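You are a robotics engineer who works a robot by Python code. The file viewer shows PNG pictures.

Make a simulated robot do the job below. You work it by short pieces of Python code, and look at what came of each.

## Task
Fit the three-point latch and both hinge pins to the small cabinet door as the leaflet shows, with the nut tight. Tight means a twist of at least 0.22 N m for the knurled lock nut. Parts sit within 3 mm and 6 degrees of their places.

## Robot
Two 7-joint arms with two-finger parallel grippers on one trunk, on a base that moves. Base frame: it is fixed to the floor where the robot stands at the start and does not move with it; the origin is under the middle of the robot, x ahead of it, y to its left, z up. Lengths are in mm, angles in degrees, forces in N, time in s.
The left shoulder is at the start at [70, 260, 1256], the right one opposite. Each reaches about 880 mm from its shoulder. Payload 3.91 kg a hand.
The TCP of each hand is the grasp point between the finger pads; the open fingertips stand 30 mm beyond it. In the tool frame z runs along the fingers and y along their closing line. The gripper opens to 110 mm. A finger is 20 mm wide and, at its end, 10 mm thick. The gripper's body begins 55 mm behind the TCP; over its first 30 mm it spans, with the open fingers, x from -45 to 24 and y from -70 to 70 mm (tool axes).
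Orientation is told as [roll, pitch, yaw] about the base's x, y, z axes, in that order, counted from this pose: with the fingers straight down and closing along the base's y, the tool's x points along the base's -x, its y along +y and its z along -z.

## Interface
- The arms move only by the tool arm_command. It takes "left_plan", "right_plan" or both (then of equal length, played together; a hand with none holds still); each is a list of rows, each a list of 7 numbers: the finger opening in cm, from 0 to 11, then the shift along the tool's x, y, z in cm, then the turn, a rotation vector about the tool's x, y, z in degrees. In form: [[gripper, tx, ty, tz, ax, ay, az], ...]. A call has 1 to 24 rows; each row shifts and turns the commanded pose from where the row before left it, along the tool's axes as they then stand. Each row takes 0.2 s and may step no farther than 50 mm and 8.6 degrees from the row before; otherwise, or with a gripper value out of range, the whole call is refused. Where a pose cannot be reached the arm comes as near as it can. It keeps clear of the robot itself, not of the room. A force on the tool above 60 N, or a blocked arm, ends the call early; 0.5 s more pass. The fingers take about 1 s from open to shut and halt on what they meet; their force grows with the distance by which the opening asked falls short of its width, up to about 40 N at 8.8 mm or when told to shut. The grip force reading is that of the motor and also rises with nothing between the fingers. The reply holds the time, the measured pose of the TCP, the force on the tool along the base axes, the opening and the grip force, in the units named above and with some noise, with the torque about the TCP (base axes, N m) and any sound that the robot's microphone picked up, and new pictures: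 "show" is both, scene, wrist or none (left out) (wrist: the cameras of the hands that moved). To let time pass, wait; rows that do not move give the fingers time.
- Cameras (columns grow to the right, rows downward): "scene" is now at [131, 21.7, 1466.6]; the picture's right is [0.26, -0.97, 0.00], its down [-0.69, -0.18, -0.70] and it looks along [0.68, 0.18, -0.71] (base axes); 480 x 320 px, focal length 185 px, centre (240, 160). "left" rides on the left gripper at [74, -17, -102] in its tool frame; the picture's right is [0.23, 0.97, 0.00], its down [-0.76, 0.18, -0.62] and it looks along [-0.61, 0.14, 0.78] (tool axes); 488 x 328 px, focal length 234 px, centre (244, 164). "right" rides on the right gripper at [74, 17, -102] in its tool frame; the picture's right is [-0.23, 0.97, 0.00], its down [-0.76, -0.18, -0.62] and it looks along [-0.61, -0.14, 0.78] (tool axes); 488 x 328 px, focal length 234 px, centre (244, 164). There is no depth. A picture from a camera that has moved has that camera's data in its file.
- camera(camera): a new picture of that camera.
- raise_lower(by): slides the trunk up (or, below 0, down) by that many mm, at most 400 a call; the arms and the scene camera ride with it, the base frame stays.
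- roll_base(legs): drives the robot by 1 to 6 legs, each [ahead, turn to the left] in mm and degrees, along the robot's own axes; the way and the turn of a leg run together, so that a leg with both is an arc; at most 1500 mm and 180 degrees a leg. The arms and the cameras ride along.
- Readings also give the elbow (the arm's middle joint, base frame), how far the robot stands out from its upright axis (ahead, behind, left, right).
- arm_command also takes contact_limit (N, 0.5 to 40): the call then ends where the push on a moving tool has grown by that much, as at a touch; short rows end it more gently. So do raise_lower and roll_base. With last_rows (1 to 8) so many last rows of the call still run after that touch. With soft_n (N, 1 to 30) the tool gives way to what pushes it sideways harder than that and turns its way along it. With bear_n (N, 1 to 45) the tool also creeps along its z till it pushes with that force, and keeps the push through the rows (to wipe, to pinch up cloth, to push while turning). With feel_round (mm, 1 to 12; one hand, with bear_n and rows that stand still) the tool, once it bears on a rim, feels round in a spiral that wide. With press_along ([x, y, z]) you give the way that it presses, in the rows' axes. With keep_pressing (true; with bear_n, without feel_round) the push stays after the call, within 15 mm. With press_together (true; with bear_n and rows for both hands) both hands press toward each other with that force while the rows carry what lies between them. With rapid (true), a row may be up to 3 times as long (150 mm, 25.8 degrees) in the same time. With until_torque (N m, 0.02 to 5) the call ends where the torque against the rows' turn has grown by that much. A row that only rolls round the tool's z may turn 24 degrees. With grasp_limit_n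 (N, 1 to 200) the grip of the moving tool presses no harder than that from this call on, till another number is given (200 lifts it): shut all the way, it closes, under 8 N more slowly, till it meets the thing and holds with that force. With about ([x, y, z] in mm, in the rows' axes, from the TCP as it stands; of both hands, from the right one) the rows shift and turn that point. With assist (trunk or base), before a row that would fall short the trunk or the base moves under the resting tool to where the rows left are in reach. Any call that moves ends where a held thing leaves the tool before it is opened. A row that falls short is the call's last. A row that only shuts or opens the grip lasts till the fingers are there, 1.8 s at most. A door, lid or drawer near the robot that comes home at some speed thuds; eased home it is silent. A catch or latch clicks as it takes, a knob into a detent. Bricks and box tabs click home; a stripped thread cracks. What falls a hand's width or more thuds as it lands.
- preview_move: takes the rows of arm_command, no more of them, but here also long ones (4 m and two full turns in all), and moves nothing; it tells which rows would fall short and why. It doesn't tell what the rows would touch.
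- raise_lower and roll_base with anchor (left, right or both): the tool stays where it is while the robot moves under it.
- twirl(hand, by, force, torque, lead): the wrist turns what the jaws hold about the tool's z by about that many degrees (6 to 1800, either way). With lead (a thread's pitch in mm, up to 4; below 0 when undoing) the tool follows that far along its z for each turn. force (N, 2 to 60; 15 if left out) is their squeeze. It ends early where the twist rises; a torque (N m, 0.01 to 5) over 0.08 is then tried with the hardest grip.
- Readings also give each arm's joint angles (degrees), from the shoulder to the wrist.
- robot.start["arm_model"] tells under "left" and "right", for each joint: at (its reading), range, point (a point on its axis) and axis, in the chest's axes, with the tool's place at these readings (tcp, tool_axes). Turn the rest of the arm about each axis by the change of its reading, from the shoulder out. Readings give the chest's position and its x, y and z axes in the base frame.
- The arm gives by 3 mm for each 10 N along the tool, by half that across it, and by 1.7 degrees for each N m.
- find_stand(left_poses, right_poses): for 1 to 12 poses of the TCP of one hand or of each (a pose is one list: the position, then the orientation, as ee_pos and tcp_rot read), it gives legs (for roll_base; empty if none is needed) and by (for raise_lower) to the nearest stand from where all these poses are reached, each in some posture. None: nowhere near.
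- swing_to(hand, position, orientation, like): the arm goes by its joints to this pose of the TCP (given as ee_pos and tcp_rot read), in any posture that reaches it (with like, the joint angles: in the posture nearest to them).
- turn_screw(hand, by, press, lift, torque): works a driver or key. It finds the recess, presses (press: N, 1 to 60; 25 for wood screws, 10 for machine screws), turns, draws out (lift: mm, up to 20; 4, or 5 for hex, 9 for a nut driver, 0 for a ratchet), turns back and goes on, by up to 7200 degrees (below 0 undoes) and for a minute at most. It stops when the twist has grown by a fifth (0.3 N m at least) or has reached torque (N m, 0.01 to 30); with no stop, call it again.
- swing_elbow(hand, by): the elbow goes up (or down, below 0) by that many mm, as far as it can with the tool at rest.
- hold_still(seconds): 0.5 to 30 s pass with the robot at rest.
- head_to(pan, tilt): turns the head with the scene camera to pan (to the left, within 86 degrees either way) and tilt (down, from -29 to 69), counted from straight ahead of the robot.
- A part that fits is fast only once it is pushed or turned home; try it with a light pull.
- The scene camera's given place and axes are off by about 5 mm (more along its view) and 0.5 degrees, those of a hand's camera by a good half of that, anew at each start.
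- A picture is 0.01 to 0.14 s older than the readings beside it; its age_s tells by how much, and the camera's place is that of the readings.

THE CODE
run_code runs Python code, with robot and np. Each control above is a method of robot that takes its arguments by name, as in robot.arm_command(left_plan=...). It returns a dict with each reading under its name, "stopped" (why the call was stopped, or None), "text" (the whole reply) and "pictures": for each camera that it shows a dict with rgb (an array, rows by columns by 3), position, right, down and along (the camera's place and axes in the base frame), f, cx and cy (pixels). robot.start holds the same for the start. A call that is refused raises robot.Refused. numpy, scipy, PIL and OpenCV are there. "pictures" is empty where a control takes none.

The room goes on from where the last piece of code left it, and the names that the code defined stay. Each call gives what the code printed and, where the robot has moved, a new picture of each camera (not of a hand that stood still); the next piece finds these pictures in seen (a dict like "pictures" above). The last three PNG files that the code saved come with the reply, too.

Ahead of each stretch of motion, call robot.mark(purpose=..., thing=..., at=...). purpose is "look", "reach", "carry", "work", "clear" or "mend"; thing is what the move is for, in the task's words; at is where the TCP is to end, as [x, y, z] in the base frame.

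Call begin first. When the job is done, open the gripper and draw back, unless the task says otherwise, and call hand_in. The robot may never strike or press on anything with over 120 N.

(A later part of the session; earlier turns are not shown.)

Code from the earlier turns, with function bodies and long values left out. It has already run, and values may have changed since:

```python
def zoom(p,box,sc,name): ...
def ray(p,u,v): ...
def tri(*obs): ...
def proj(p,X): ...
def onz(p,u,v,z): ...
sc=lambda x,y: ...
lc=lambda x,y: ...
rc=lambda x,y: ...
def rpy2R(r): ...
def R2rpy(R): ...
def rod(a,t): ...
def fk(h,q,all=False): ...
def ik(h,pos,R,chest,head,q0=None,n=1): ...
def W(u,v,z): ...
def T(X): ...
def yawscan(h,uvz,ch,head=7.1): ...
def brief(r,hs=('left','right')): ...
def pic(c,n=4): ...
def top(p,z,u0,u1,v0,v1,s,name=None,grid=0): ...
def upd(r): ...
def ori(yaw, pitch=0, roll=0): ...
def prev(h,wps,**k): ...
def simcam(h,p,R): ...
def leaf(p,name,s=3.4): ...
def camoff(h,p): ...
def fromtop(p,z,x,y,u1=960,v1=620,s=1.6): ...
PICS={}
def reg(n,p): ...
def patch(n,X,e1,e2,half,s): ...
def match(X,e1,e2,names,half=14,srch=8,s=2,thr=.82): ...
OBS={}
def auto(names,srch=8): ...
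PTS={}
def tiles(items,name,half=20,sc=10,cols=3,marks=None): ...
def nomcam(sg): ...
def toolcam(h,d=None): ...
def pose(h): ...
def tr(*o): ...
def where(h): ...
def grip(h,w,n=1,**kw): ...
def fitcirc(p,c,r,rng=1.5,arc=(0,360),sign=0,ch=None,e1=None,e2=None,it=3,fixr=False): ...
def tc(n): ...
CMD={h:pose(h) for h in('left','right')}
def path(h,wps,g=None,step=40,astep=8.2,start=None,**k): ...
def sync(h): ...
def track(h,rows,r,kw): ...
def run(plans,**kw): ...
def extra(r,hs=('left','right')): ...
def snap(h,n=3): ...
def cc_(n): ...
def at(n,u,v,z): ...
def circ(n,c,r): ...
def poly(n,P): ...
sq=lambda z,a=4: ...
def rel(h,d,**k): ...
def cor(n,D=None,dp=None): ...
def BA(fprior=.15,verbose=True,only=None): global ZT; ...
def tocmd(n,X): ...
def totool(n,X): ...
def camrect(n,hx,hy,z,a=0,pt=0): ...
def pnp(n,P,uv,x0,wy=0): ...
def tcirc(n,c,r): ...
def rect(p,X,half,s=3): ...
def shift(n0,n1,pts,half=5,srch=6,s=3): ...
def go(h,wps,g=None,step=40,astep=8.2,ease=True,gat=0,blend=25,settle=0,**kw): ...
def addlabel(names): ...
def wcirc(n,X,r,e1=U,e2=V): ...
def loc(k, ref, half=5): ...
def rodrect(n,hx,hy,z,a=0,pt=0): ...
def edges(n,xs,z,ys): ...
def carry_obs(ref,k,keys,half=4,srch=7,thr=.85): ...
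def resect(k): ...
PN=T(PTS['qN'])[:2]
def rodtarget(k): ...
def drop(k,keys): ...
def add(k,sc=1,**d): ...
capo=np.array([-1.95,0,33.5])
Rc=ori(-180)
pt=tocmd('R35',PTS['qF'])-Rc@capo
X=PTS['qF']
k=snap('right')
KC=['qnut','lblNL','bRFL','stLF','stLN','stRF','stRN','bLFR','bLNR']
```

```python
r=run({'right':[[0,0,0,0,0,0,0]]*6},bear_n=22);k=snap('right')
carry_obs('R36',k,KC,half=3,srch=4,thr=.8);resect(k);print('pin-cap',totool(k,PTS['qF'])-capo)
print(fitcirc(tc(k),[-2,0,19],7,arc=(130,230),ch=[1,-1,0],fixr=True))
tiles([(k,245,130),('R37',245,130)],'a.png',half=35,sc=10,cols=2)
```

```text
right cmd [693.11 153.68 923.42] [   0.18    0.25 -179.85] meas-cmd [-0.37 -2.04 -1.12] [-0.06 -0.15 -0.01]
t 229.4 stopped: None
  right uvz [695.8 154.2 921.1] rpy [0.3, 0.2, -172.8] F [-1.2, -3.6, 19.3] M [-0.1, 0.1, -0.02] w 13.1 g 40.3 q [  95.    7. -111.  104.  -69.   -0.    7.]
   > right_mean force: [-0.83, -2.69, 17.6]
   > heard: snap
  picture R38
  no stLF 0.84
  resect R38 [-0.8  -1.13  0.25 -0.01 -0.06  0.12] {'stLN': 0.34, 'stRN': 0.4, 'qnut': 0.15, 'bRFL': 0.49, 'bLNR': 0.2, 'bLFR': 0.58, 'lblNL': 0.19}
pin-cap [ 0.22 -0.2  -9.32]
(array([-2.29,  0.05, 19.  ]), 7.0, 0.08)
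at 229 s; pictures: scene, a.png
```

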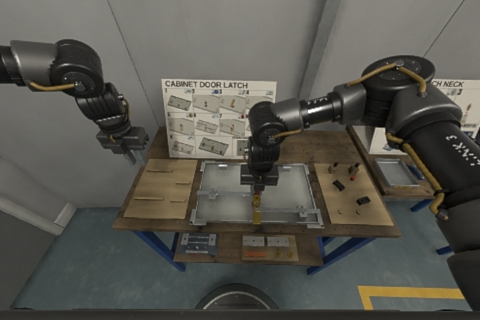

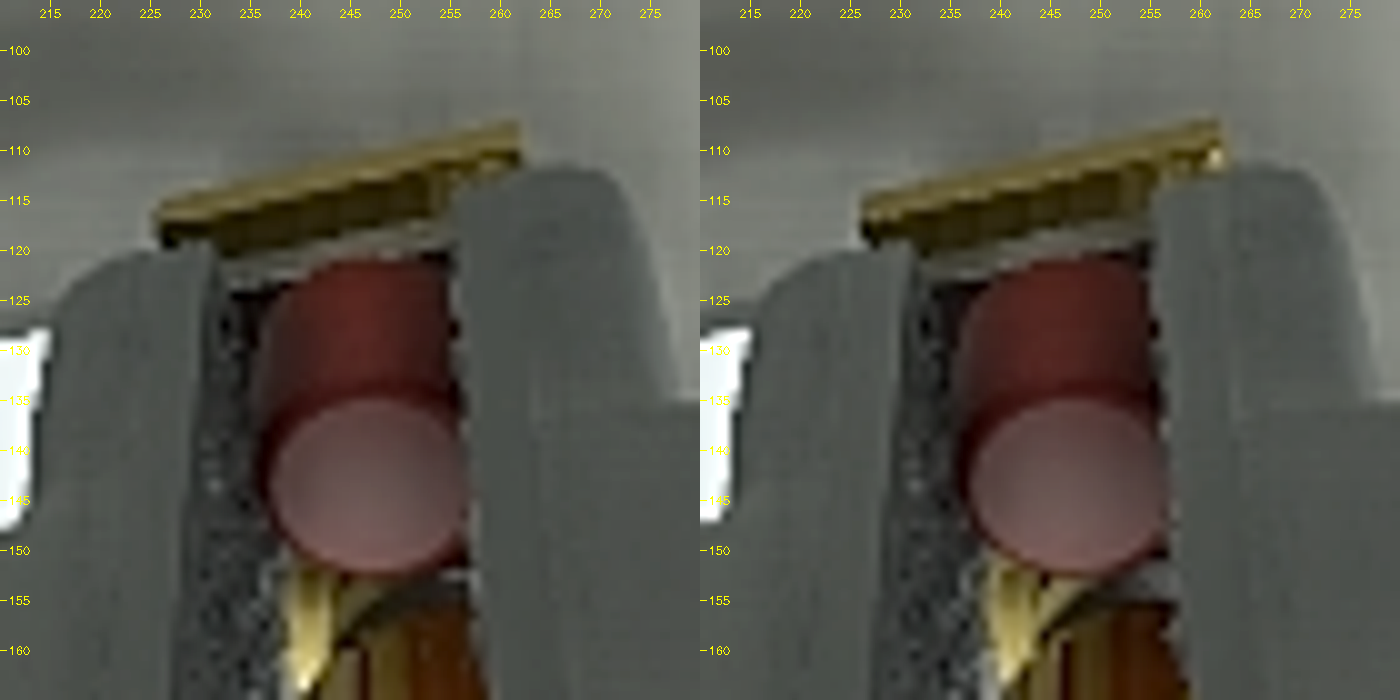

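```python
r=run({'right':[[0,0,0,-.07,0,0,0]]*2+[[0,0,0,0,0,0,0]]*3})
```

```text
right cmd [693.1  153.68 924.82] [   0.18    0.25 -179.85] meas-cmd [ 0.53  0.46 -0.59] [0.08 0.07 0.  ]
t 230.5 stopped: None
  right uvz [695.7 154.1 921.1] rpy [0.1, 0.4, -172.7] F [0.6, 0.1, 20.0] M [-0.01, 0.05, -0.01] w 13.1 g 39.9 q [  95.    8. -111.  104.  -69.   -1.    7.]
   > right_mean force: [-0.27, -0.77, 19.43]
at 231 s; pictures: scene
```

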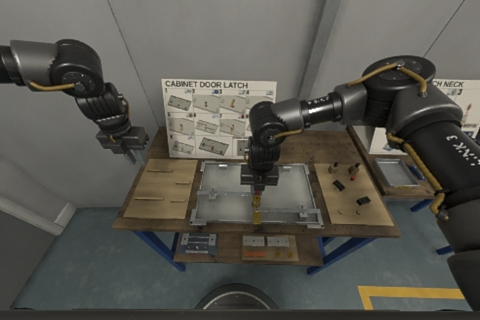

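```python
def mf(r,h): return np.array(r.get(h+'_mean force',r[h+'_wrist_force']),float)
def pull(h,F0,want=4,ax=(0,0,1)):
    ax=np.array(ax,float);d=(F0+want)*.3
    for i in range(2):
        r=run({h:[[0,*(-ax*d/30),0,0,0]]*3+[[0,0,0,0,0,0,0]]*3});F=-mf(r,h)@(CMD[h][1]@ax);print('  push now',round(F,1),'after',round(d,1));where(h)
        if F<-.6*want:break
        d=(F+want)*.3
    p,R=pose(h);CMD[h]=(p+R@ax*F*.3,R);return F
pull('right',19.4)
```

```text
right cmd [693.4  154.46 923.31] [   0.02   -0.01 -179.91] meas-cmd [ 0.33  0.75 -8.53] [ 0.16  0.27 -0.06]
t 231.8 stopped: None
  right uvz [695.9 154.1 921.1] rpy [0.0, 0.2, -172.8] F [-0.8, 2.4, -0.3] M [0.08, 0.03, 0.0] w 13.1 g 39.9 q [  95.    8. -111.  104.  -69.   -1.    7.]
   > right_mean force: [-0.3, 1.56, -0.09]
  push now -0.1 after 7.0
  exact right [693.4  154.46 923.31] [   0.02   -0.01 -179.91]
   right cmd [693.39 154.47 924.15] [   0.05   -0.01 -179.92] meas-cmd [-0.05  0.06 -1.11] [-0.1  -0.01 -0.03]
t 233.1 stopped: None
  right uvz [695.8 154.2 921.1] rpy [0.1, 0.2, -172.9] F [-0.6, 0.8, -0.5] M [0.03, 0.01, 0.02] w 13.1 g 39.8 q [  95.    7. -111.  104.  -69.   -1.    7.]
   > right_mean force: [-0.77, 0.43, 0.08]
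  push now 0.1 after 1.2
  exact right [693.35 154.52 923.37] [   0.12   -0.01 -179.94]
at 233 s; pictures: scene
```

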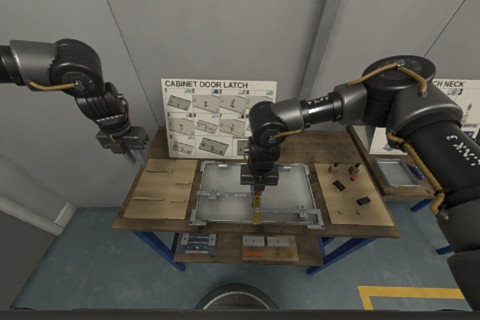

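```python
r=run({'right':[[0,0,0,-.08,0,0,0]]*5+[[0,0,0,0,0,0,0]]*2},contact_limit=3);where('right');k=snap('right')
carry_obs('R36',k,KC,half=3,srch=4,thr=.8);resect(k);print('pin-cap',totool(k,PTS['qF'])-capo)
print(fitcirc(tc(k),[-2,0,19],7,arc=(130,230),ch=[1,-1,0],fixr=True))
```

```text
right cmd [693.35 154.53 923.37] [   0.13   -0.01 -179.93] meas-cmd [-0.    0.03 -0.  ] [-0.03  0.    0.01]
t 234.0 stopped: stopped in row 2 (right hand): the force on the tool changed by as much as was asked; the commanded pose now lies on the row's line, as far along as the tool got
  right uvz [695.8 154.2 921.1] rpy [0.1, 0.1, -172.8] F [-0.6, -1.3, 1.1] M [0.02, 0.04, 0.0] w 13.1 g 40.1 q [  95.    7. -111.  104.  -69.   -0.    7.]
  exact right [693.35 154.55 923.37] [   0.15   -0.01 -179.92]
  picture R39
  resect R39 [-0.09 -1.15  0.22  0.01  0.01  0.05] {'stLF': 1.08, 'stLN': 0.12, 'stRN': 0.38, 'qnut': 0.21, 'bRFL': 0.47, 'bLNR': 0.3, 'bLFR': 0.75, 'lblNL': 0.19}
pin-cap [ 0.22 -0.18 -9.38]
(array([-2.31,  0.13, 19.  ]), 7.0, 0.12)
at 234 s; pictures: scene
```

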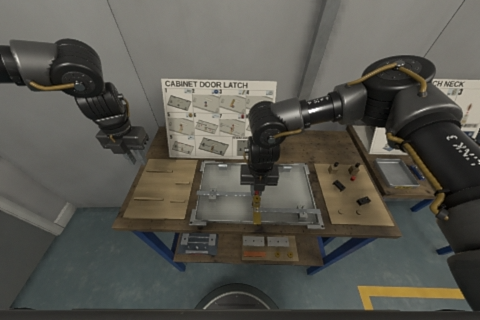

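```python
robot.mark(purpose='clear',thing='first red cap of the latch',at=W(694,154.5,960).tolist())
grip('right',24)
c=T(PTS['cap2'])
robot.mark(purpose='reach',thing='second red cap of the latch',at=W(c[0],c[1],903).tolist())
go('right',[(W(694,154.5,965),None),(W(c[0]-4,c[1]+25,965),ori(-180)),(W(c[0],c[1],930),None)],blend=20,settle=2);k=snap('right')
zoom(PICS[k],(0,0,488,240),3,'b.png');tiles([(k,245,117,[circ(k,(c[0],c[1],883.5),7),circ(k,(c[0],c[1],869),7)])],'a.png',half=25,sc=12,cols=1)
```

```text
right cmd [693.35 154.53 923.37] [   0.13   -0.01 -179.93] meas-cmd [0.89 0.57 0.02] [-0.01 -0.06 -0.09]
t 234.8 stopped: None
  right uvz [694.8 153.9 922.2] rpy [0.1, 0.1, -172.8] F [0.8, -0.9, 0.2] M [0.0, 0.01, 0.04] w 24.2 g 0.0 q [  95.    7. -111.  104.  -69.   -0.    7.]
   > right_mean force: [-0.29, -0.25, 0.35]
   right cmd [ 778.37 -214.63  930.53] [   0.07   -0.01 -179.96] meas-cmd [-0.31  1.1   1.76] [-0.23  0.03  0.12]
t 237.9 stopped: None
  right uvz [ 778.6 -214.9  929.8] rpy [0.0, 0.0, -172.8] F [0.1, -0.2, -0.3] M [0.0, 0.0, 0.01] w 24.2 g 0.0 q [ 103.   48. -126.   90.  -64.    8.  -48.]
   > right_mean force: [-0.35, -0.31, -0.06]
  picture R40
at 238 s; pictures: scene, right, b.png, a.png
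```

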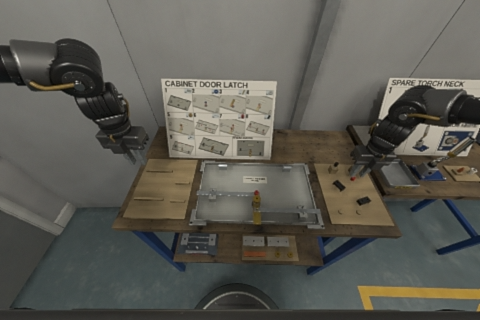

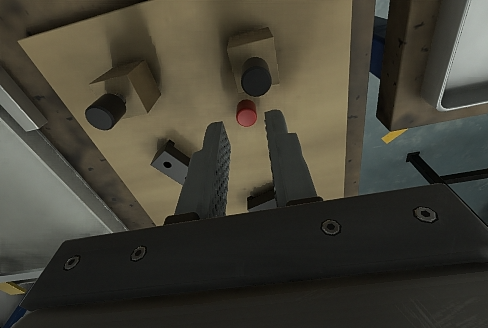

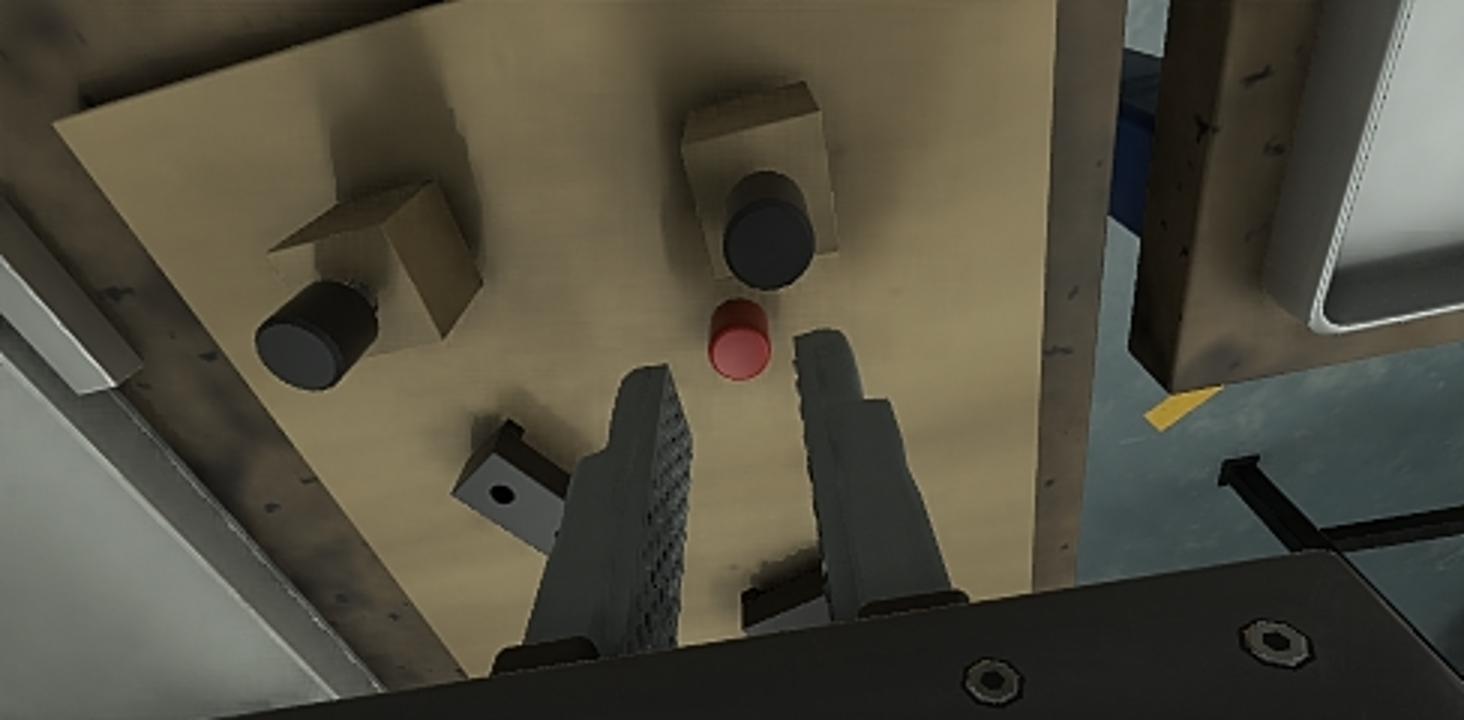

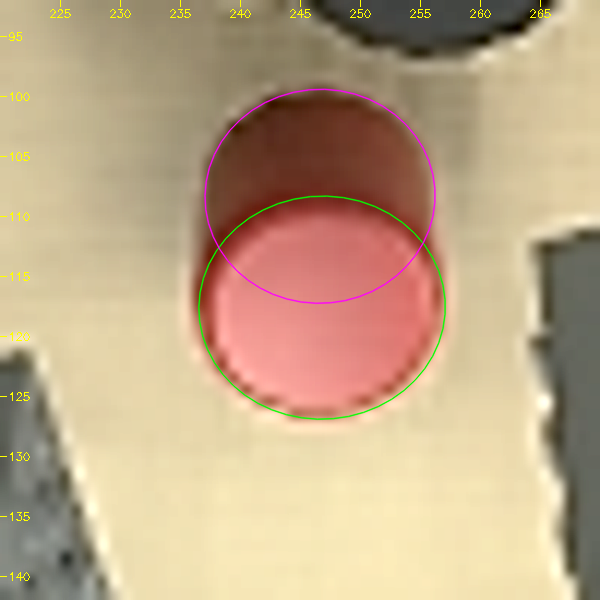

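```python
add('R40',cap2=(246.6,117.8));add('R40',3,brdFL=(53,124),g2b=(502,494))
go('right',[(W(778.3,-214.8,902.6),ori(-180))],step=12,settle=1);kg=snap('right');print(fitcirc(tc(kg),[0,0,19],7,arc=(90,270),ch=[1,-1,0]))
grip('right',0)
robot.mark(purpose='carry',thing='second red cap of the latch',at=W(*PN,922).tolist())
go('right',[(W(777,-214,965),None),(W(PN[0]+8,PN[1]-65,955),None),(W(PN[0]-4,PN[1]-32,938),None)],blend=22,settle=2);k=snap('right')
zoom(PICS[k],(0,0,488,240),3,'b.png')
tiles([(k,220,120,[circ(k,(*PN,898.4),2.2),tcirc(k,(0,0,19),7),tcirc(k,(0,0,33.5),7)])],'a.png',half=50,sc=10,cols=1)
print(fitcirc(tc(k),[0,0,19],7,arc=(130,230),sign=1,ch=[0,1,0],fixr=True),fitcirc(tc(k),[0,0,33.5],7,arc=(-40,60),sign=1,ch=[0,1,0],fixr=True))
```

```text
right cmd [ 778.62 -214.85  902.86] [   0.04    0.   -179.96] meas-cmd [ 1.06 -0.16  0.85] [-0.14 -0.    0.12]
t 239.1 stopped: None
  right uvz [ 780.4 -216.6  902.3] rpy [0.1, 0.0, -172.8] F [0.2, 0.6, -0.3] M [0.01, -0.01, -0.03] w 24.2 g 0.0 q [  99.   48. -126.   88.  -61.    7.  -48.]
  picture R41
(array([-0.88,  0.29, 19.  ]), 6.68, 0.05)
   right cmd [ 778.62 -214.85  902.86] [   0.04    0.   -179.96] meas-cmd [ 2.24 -1.25  0.77] [0.49 0.07 0.14]
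t 239.8 stopped: None
  right uvz [ 780.6 -216.9  902.1] rpy [-0.3, 0.0, -172.8] F [0.8, -0.1, 0.1] M [-0.01, -0.01, 0.0] w 13.2 g 40.0 q [  99.   48. -126.   88.  -61.    7.  -49.]
   > right_mean force: [0.08, -0.01, -0.23]
   right cmd [632.07 122.69 938.89] [  -0.05    0.02 -179.96] meas-cmd [-0.55  2.05  2.98] [ 0.3  -0.08  0.02]
t 242.9 stopped: None
  right uvz [632.6 123.7 939.1] rpy [-0.1, 0.2, -172.8] F [0.2, 0.1, 0.0] M [-0.01, -0.04, 0.0] w 13.2 g 40.8 q [  98.   11. -113.  122.  -68.   -4.   20.]
   > right_mean force: [-0.25, 0.26, -0.32]
  picture R42
(array([-0.75, -0.19, 19.  ]), 7.0, 0.09) (array([-0.77,  0.12, 33.5 ]), 7.0, 0.03)
at 243 s; pictures: scene, right, b.png, a.png
```

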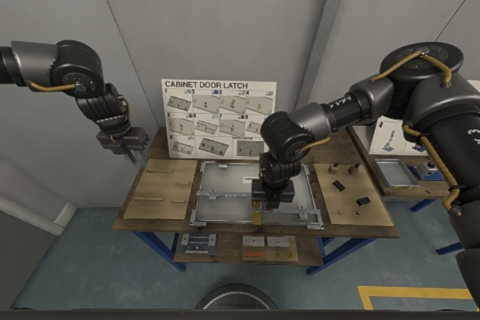

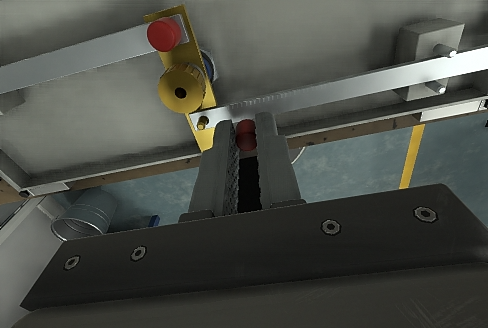

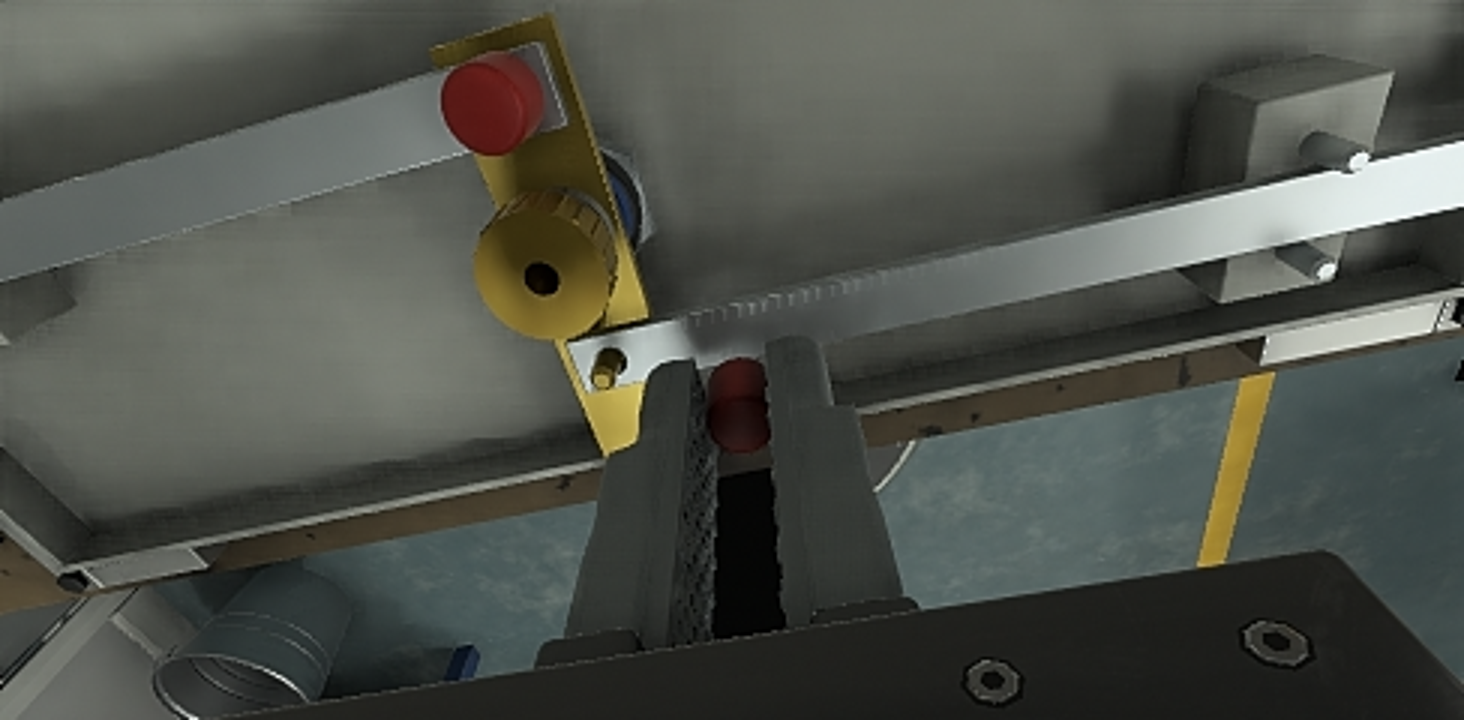

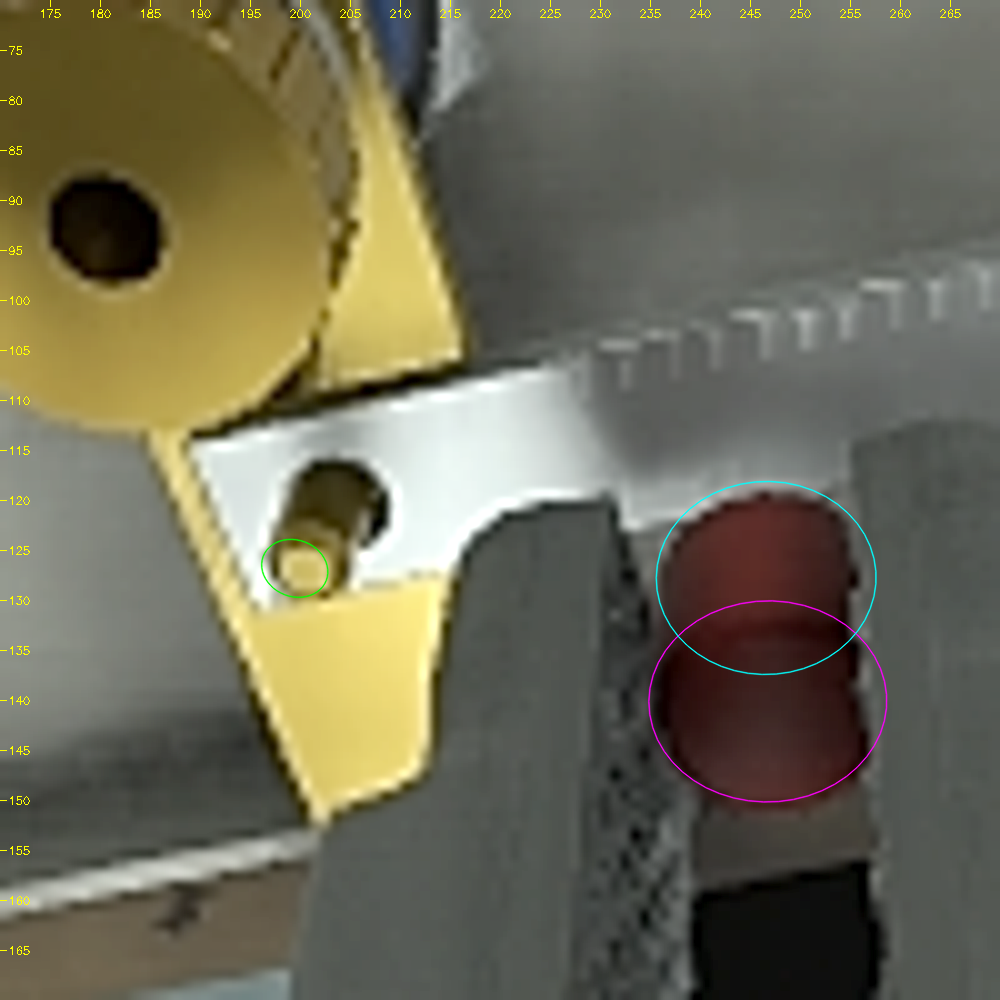

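```python
add('R42',qN=(200.3,126.8),qnut=(180.5,92.8))
add('R42',3,qcFR=(552,13),qcFL=(429,51),stRF=(1358,160),stRN=(1326,271),bRFL=(1256,104),bRFR=(1394,72),bRNL=(1220,303),scrNL=(72,581))
resect('R42');print(totool('R42',PTS['qN']))
capo=np.array([-.8,0,33.5]);pt=tocmd('R42',PTS['qN'])-Rc@capo
go('right',[(pt+W(-1,0,5),Rc),(pt+[0,0,2.2],None)],step=12,blend=2,settle=2);k=snap('right')
KC=['qnut','qcFR','qcFL','bRFL','bRNL','stRN','scrNL']
carry_obs('R42',k,KC,half=4,srch=4,thr=.8);resect(k);print('pin-cap',totool(k,PTS['qN'])-capo)
tiles([(k,245,112,[wcirc(k,PTS['qN']-[0,0,10.5],3),wcirc(k,PTS['qnut'],3.2)]),(k,245,112)],'a.png',half=36,sc=10,cols=2)
```

```text
resect R42 [ 0.57 -1.31  0.53  0.11  0.08  0.04] {'scrNL': 0.48, 'stRF': 0.26, 'stRN': 0.55, 'qN': 0.44, 'qnut': 0.12, 'qcFR': 0.88, 'qcFL': 0.37, 'bRFL': 0.49, 'bRNL': 0.53, 'bRFR': 0.38}
[  3.59 -30.74  41.25]
   right cmd [636.75 153.48 933.32] [  -0.09    0.   -179.99] meas-cmd [ 0.98  0.04 -0.19] [ 0.29 -0.01  0.02]
t 244.1 stopped: None
  right uvz [638.6 152.8 929.4] rpy [-0.1, 0.1, -172.8] F [-0.8, 1.5, 1.0] M [0.09, 0.06, -0.01] w 13.2 g 40.3 q [  97.    6. -112.  117.  -68.   -4.   20.]
   > right_mean force: [-0.67, 0.73, 1.2]
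  picture R43
  no qcFL 0.7
  resect R43 [-0.36 -1.25  0.45  0.06  0.17  0.06] {'scrNL': 0.28, 'qnut': 0.29, 'bRNL': 0.19}
pin-cap [-1.34 -0.68  0.03]
at 244 s; pictures: scene, right, a.png
```

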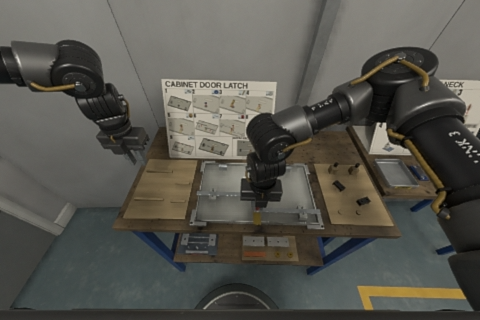

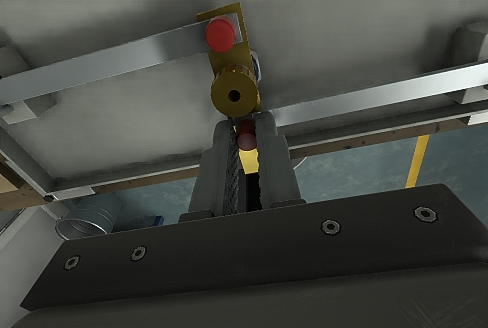

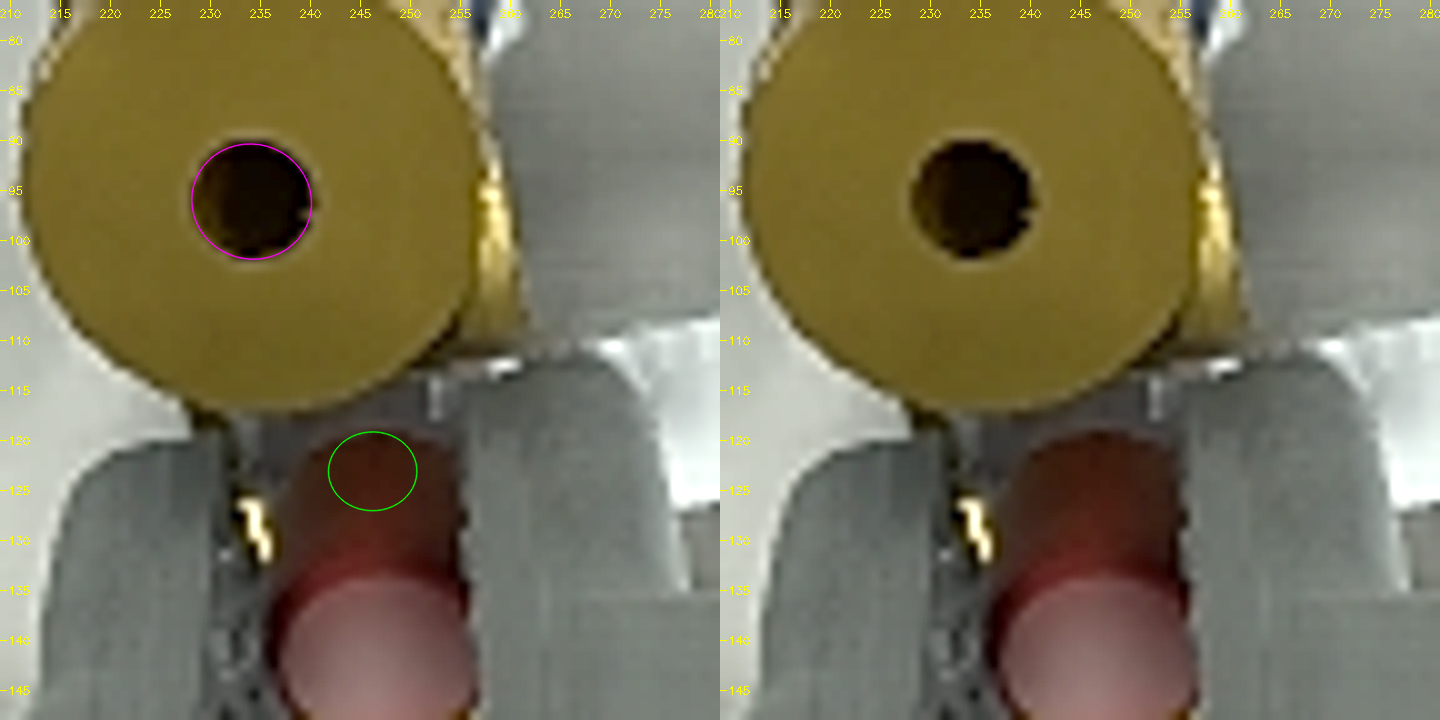

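```python
robot.mark(purpose='work',thing='second red cap of the latch',at=W(637,154,922.5).tolist())
r=run({'right':[[0,-.06,-.033,0,0,0,0]]*2+[[0,0,0,0,0,0,0]]*5},bear_n=5);k=snap('right')
KC=['qnut','bRNL','scrNL','qcFL','bLNR']
carry_obs('R43',k,KC,half=4,srch=4,thr=.8);resect(k);d=totool(k,PTS['qN'])-capo;print('pin-cap',d)
if d[2]<-4:
    r=run({'right':[[0,0,0,0,0,0,0]]*6},bear_n=22);k=snap('right')
    carry_obs('R43',k,KC,half=4,srch=4,thr=.8);resect(k);d=totool(k,PTS['qN'])-capo;print('pin-cap',d)
tiles([(k,245,112)],'a.png',half=45,sc=8,cols=1)
```

```text
right cmd [638.05 154.48 926.16] [  -0.14    0.22 -179.86] meas-cmd [ 2.5   0.34 -7.16] [ 0.06 -0.22  0.13]
t 245.7 stopped: None
  right uvz [637.1 152.9 923.7] rpy [0.0, 0.2, -172.8] F [0.5, -0.3, 6.7] M [-0.03, -0.01, 0.04] w 13.2 g 39.6 q [  96.    6. -112.  116.  -68.   -5.   20.]
   > right_mean force: [0.09, -0.29, 2.08]
  picture R44
  resect R44 [ 0.86 -0.46  0.95  0.    0.1   0.12] {'scrNL': 0.1, 'qnut': 0.27, 'qcFL': 0.06, 'bRNL': 0.25, 'bLNR': 0.16}
pin-cap [-0.81 -0.56 -6.84]
   right cmd [637.59 153.26 925.09] [  -0.05    0.25 -179.94] meas-cmd [-0.46 -1.22 -1.07] [-0.1  -0.03 -0.08]
t 247.1 stopped: None
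  right uvz [638.  153.4 923. ] rpy [-0.1, 0.3, -172.9] F [0.7, -1.9, 21.7] M [-0.1, 0.07, -0.02] w 13.2 g 40.2 q [  96.    6. -113.  116.  -68.   -5.   19.]
   > right_mean force: [0.13, -2.04, 17.87]
   > heard: snap
  picture R45
  resect R45 [-0.79 -0.5   0.86  0.02  0.11  0.04] {'scrNL': 0.22, 'qnut': 0.4, 'qcFL': 0.14, 'bRNL': 0.2, 'bLNR': 0.25}
pin-cap [-0.87 -0.24 -7.87]
at 247 s; pictures: scene, right, a.png
```

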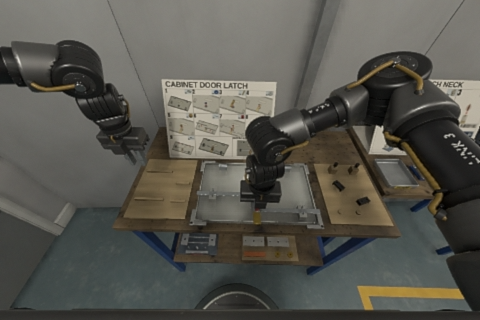

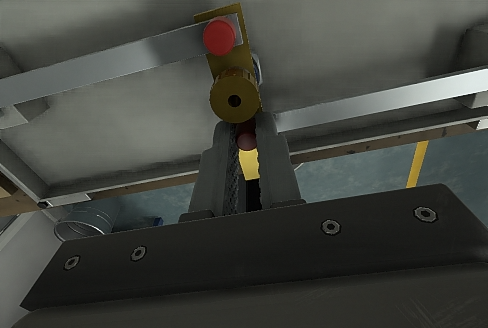

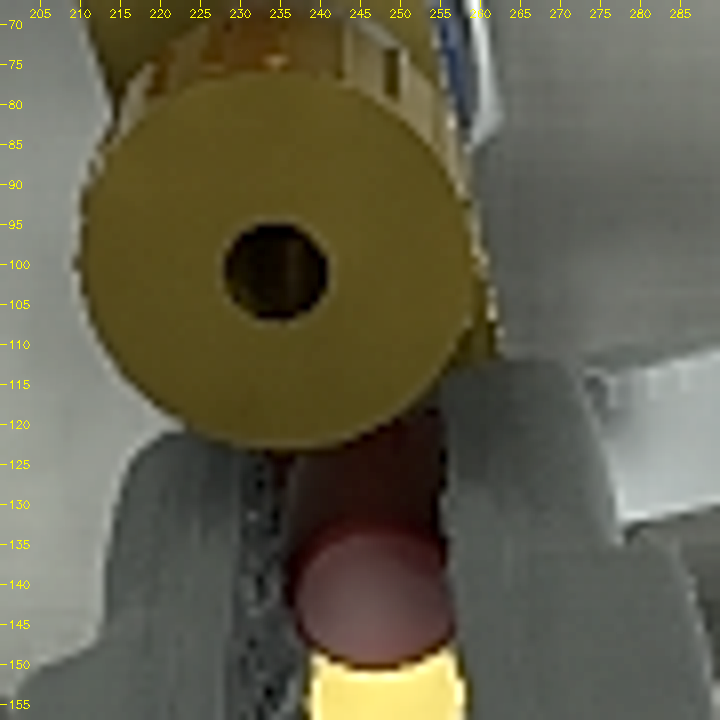

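```python
def pull(h,F0,ax=(0,0,1),lim=3):
    ax=np.array(ax,float);d=F0*.31;p0=pose(h)[0]
    run({h:[[0,*(-ax*d/20),0,0,0]]*2})
    r=run({h:[[0,*(-ax*.09),0,0,0]]*5+[[0,0,0,0,0,0,0]]},contact_limit=lim);sync(h);print('  moved by',T(CMD[h][0]-p0));return r
r=pull('right',21.7)
```

```text
right cmd [637.2  153.61 922.85] [  -0.07    0.13 -179.85] meas-cmd [-0.36  0.35 -8.97] [0.02 0.12 0.09]
t 247.8 stopped: None
  right uvz [638.1 153.4 923. ] rpy [-0.2, 0.2, -172.8] F [-0.3, -0.1, 3.4] M [-0.02, 0.02, -0.01] w 13.2 g 40.3 q [  96.    6. -112.  116.  -68.   -5.   20.]
   right cmd [637.19 153.59 922.84] [  -0.07    0.11 -179.86] meas-cmd [-0.03 -0.05 -0.  ] [ 0.01  0.07 -0.03]
t 249.0 stopped: stopped in row 4 (right hand): the force on the tool changed by as much as was asked; the commanded pose now lies on the row's line, as far along as the tool got
  right uvz [638.1 153.4 923. ] rpy [-0.1, 0.1, -172.9] F [-0.1, -0.1, 0.2] M [-0.04, 0.08, -0.02] w 13.2 g 40.2 q [  96.    6. -112.  116.  -68.   -5.   20.]
  moved by [-0.42  0.29 -2.25]
at 249 s; pictures: scene
```

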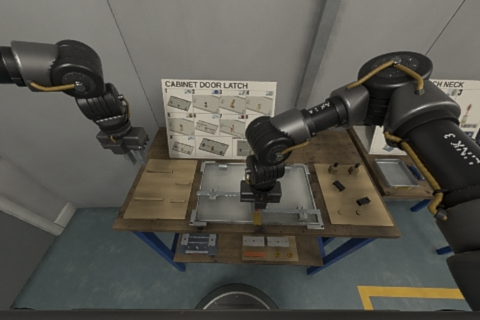

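```python
robot.mark(purpose='clear',thing='second red cap of the latch',at=W(637,153.6,960).tolist())
grip('right',24)
a,b=T(PTS['g2a']),T(PTS['g2b']);g2=(a+b)/2;y2=np.degrees(np.arctan2(b[1]-a[1],b[0]-a[0]))-180;print(g2,y2)
robot.mark(purpose='reach',thing='first rod guide of the latch',at=W(g2[0],g2[1],906).tolist())
go('right',[(W(636.5,153.6,968),None),(W(g2[0]-6,g2[1]+20,962),ori(y2)),(W(g2[0],g2[1],928),None)],g=33,gat=.3,blend=20,settle=2);k=snap('right')
zoom(PICS[k],(0,0,488,240),3,'b.png')
def grect(n,x,y,z,a=0):
    Rr=rod([0,0,1],a);f=lambda P:proj(tc(n),np.array(P,float)@Rr.T+[x,y,z]);t=np.linspace(0,2*np.pi,33)
    return [f([(20,10,0),(20,-10,0),(-20,-10,0),(-20,10,0),(20,10,0)])]+[f(np.c_[s_*10.5+3*np.cos(t),3*np.sin(t),0*t]) for s_ in(1,-1)]+[f([(20,10,15.5),(20,-10,15.5)])]
tiles([(k,245,120,grect(k,0,0,43.3))],'a.png',half=40,sc=10,cols=1)
```

```text
right cmd [637.17 153.56 922.84] [  -0.08    0.07 -179.88] meas-cmd [0.21 0.25 0.01] [-0.01  0.01  0.01]
t 249.8 stopped: None
  right uvz [638.3 153.6 923. ] rpy [-0.1, 0.1, -172.9] F [0.5, 0.5, -0.1] M [-0.03, 0.02, -0.01] w 24.0 g 0.2 q [  96.    6. -112.  116.  -68.   -5.   20.]
   > right_mean force: [0.05, -0.33, 0.01]
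[ 744.94 -151.58  885.3 ] -147.23089639643058
   right cmd [ 745.27 -151.94  929.3 ] [  -0.02    0.   -147.23] meas-cmd [ 1.11 -1.19  4.32] [ 0.06  0.04 -0.  ]
t 252.6 stopped: None
  right uvz [ 746.5 -153.   929.8] rpy [-0.1, 0.0, -140.1] F [-0.6, 0.5, 0.3] M [0.01, 0.02, 0.03] w 32.9 g 0.1 q [ 102.   46. -124.  103.  -64.    3.  -67.]
   > right_mean force: [0.05, -0.12, -0.62]
  picture R46
at 253 s; pictures: scene, right, b.png, a.png
```

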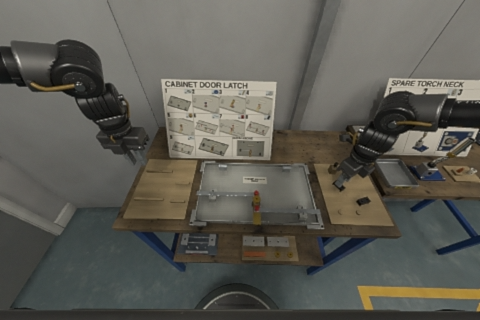

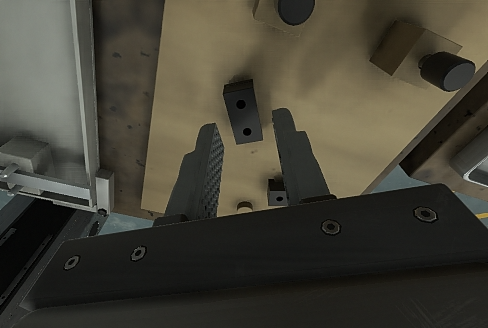

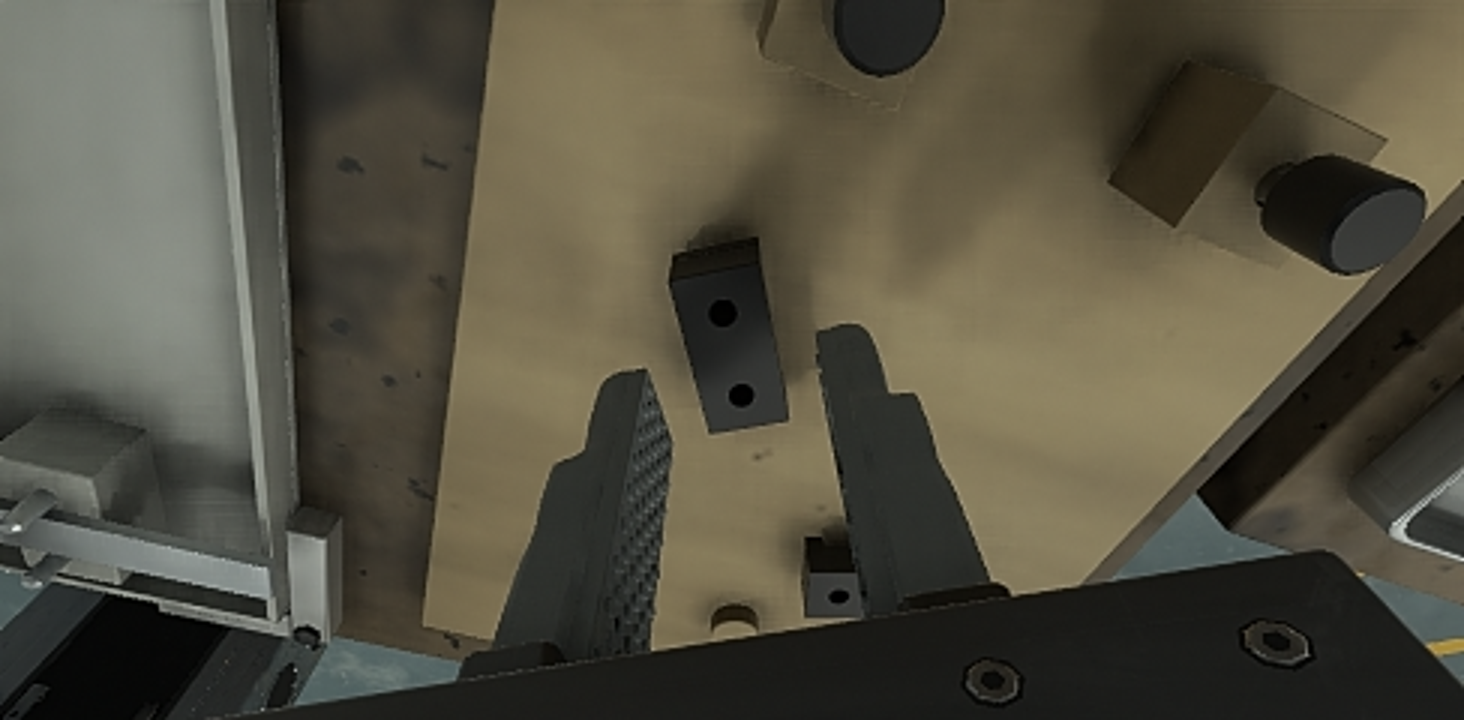

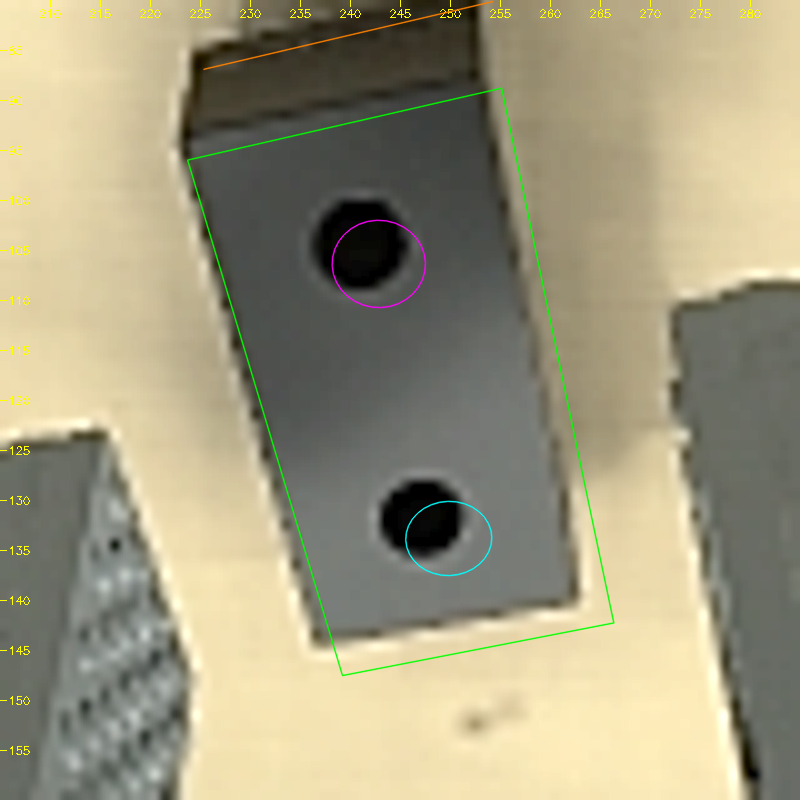

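```python
add('R46',g2b=(241,104.5),g2a=(247.2,131.9),g2c1=(236.2,145));add('R46',3,g1a=(838,597),brdNL=(423,626),scrNR=(307,636),stRF=(10,530));resect('R46')
a,b=totool('R46',PTS['g2a']),totool('R46',PTS['g2b']);z=(a[2]+b[2])/2+.4
a,b=onz(tc('R46'),247.2,131.9,z),onz(tc('R46'),241,104.5,z);ang=np.degrees(np.arctan2(b[1]-a[1],b[0]-a[0]));m=(a+b)/2;print(a,b,ang)
p,R=CMD['right'];Rn=R@rod([0,0,1],ang)
go('right',[(p+R@(m-[0,0,21]),Rn)],step=12,settle=1);kg=snap('right')
for z in(20,21,22):print([fitcirc(tc(kg),[s_*10.5,0,z],3,sign=1,rng=2)[:2] for s_ in(1,-1)])
grip('right',0)
BR=T((PTS['stRF']+PTS['stRN'])/2)[:2]
robot.mark(purpose='carry',thing='first rod guide of the latch',at=W(*BR,922).tolist())
p=T(CMD['right'][0])
go('right',[(W(p[0],p[1],960),None),(W(BR[0]+10,BR[1]-40,955),ori(-179.8)),(W(BR[0],BR[1]-2,942),None)],blend=22,settle=2);k=snap('right')
for z in(20,21,22):print([fitcirc(tc(k),[s_*10.5,0,z],3,sign=1,rng=2)[:2] for s_ in(1,-1)])
zoom(PICS[k],(0,0,488,240),3,'b.png');tiles([(kg,245,130,grect(kg,0,0,21)),(k,245,130,grect(k,0,0,21))],'a.png',half=48,sc=8,cols=2)
```

```text
resect R46 [ 0.3  -0.72  1.2  -0.04  0.05  0.14] {'scrNR': 0.47, 'brdNL': 0.6, 'stRF': 1.0, 'g1a': 0.7, 'g2a': 0.28, 'g2b': 1.74, 'g2c1': 0.92}
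[-10.18  -1.78  46.08] [10.82 -1.17 46.08] 1.6752983616042798
   right cmd [ 744.35 -150.28  904.39] [  -0.05   -0.04 -148.93] meas-cmd [-1.28  0.8   0.59] [ 0.02  0.17 -0.07]
t 253.8 stopped: None
  right uvz [ 744.1 -149.8  904.3] rpy [0.0, -0.2, -141.9] F [-0.4, 0.8, 0.1] M [-0.02, -0.03, -0.02] w 32.9 g 0.1 q [  99.   46. -124.  101.  -62.    1.  -66.]
  picture R47
[(array([11.01,  1.39, 20.  ]), 3.07), (array([-9.8 ,  1.48, 20.  ]), 3.01)]
[(array([10.48,  1.26, 21.  ]), 3.1), (array([-10.51,   1.35,  21.  ]), 3.04)]
[(array([ 9.95,  1.14, 22.  ]), 3.12), (array([-11.22,   1.23,  22.  ]), 3.06)]
   right cmd [ 744.35 -150.28  904.39] [  -0.05   -0.04 -148.93] meas-cmd [-0.56 -0.67  2.18] [-0.04  0.07 -0.06]
t 254.6 stopped: None
  right uvz [ 744.  -151.2  904.7] rpy [0.0, -0.2, -141.9] F [0.2, 0.3, -1.0] M [-0.01, 0.0, 0.02] w 18.6 g 39.9 q [  99.   46. -124.  102.  -62.    1.  -66.]
   > right_mean force: [-0.08, -0.21, 0.11]
   right cmd [636.98   1.72 942.28] [   0.07    0.05 -179.91] meas-cmd [-0.94  0.45  0.92] [-0.24 -0.16 -0.38]
t 256.8 stopped: None
  right uvz [637.3   2.2 940.9] rpy [0.2, 0.2, -173.1] F [0.2, -0.8, 0.3] M [0.02, 0.01, -0.01] w 18.6 g 39.5 q [ 100.   30. -117.  130.  -68.   -8.    8.]
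   > right_mean force: [0.07, 0.35, -0.61]
  picture R48
[(array([11.14,  0.14, 20.  ]), 3.18), (array([-9.65,  0.24, 20.  ]), 3.15)]
[(array([10.61,  0.01, 21.  ]), 3.21), (array([-10.35,   0.11,  21.  ]), 3.17)]
[(array([10.08, -0.13, 22.  ]), 3.24), (array([-11.06,  -0.02,  22.  ]), 3.2)]
at 257 s; pictures: scene, right, b.png, a.png
```

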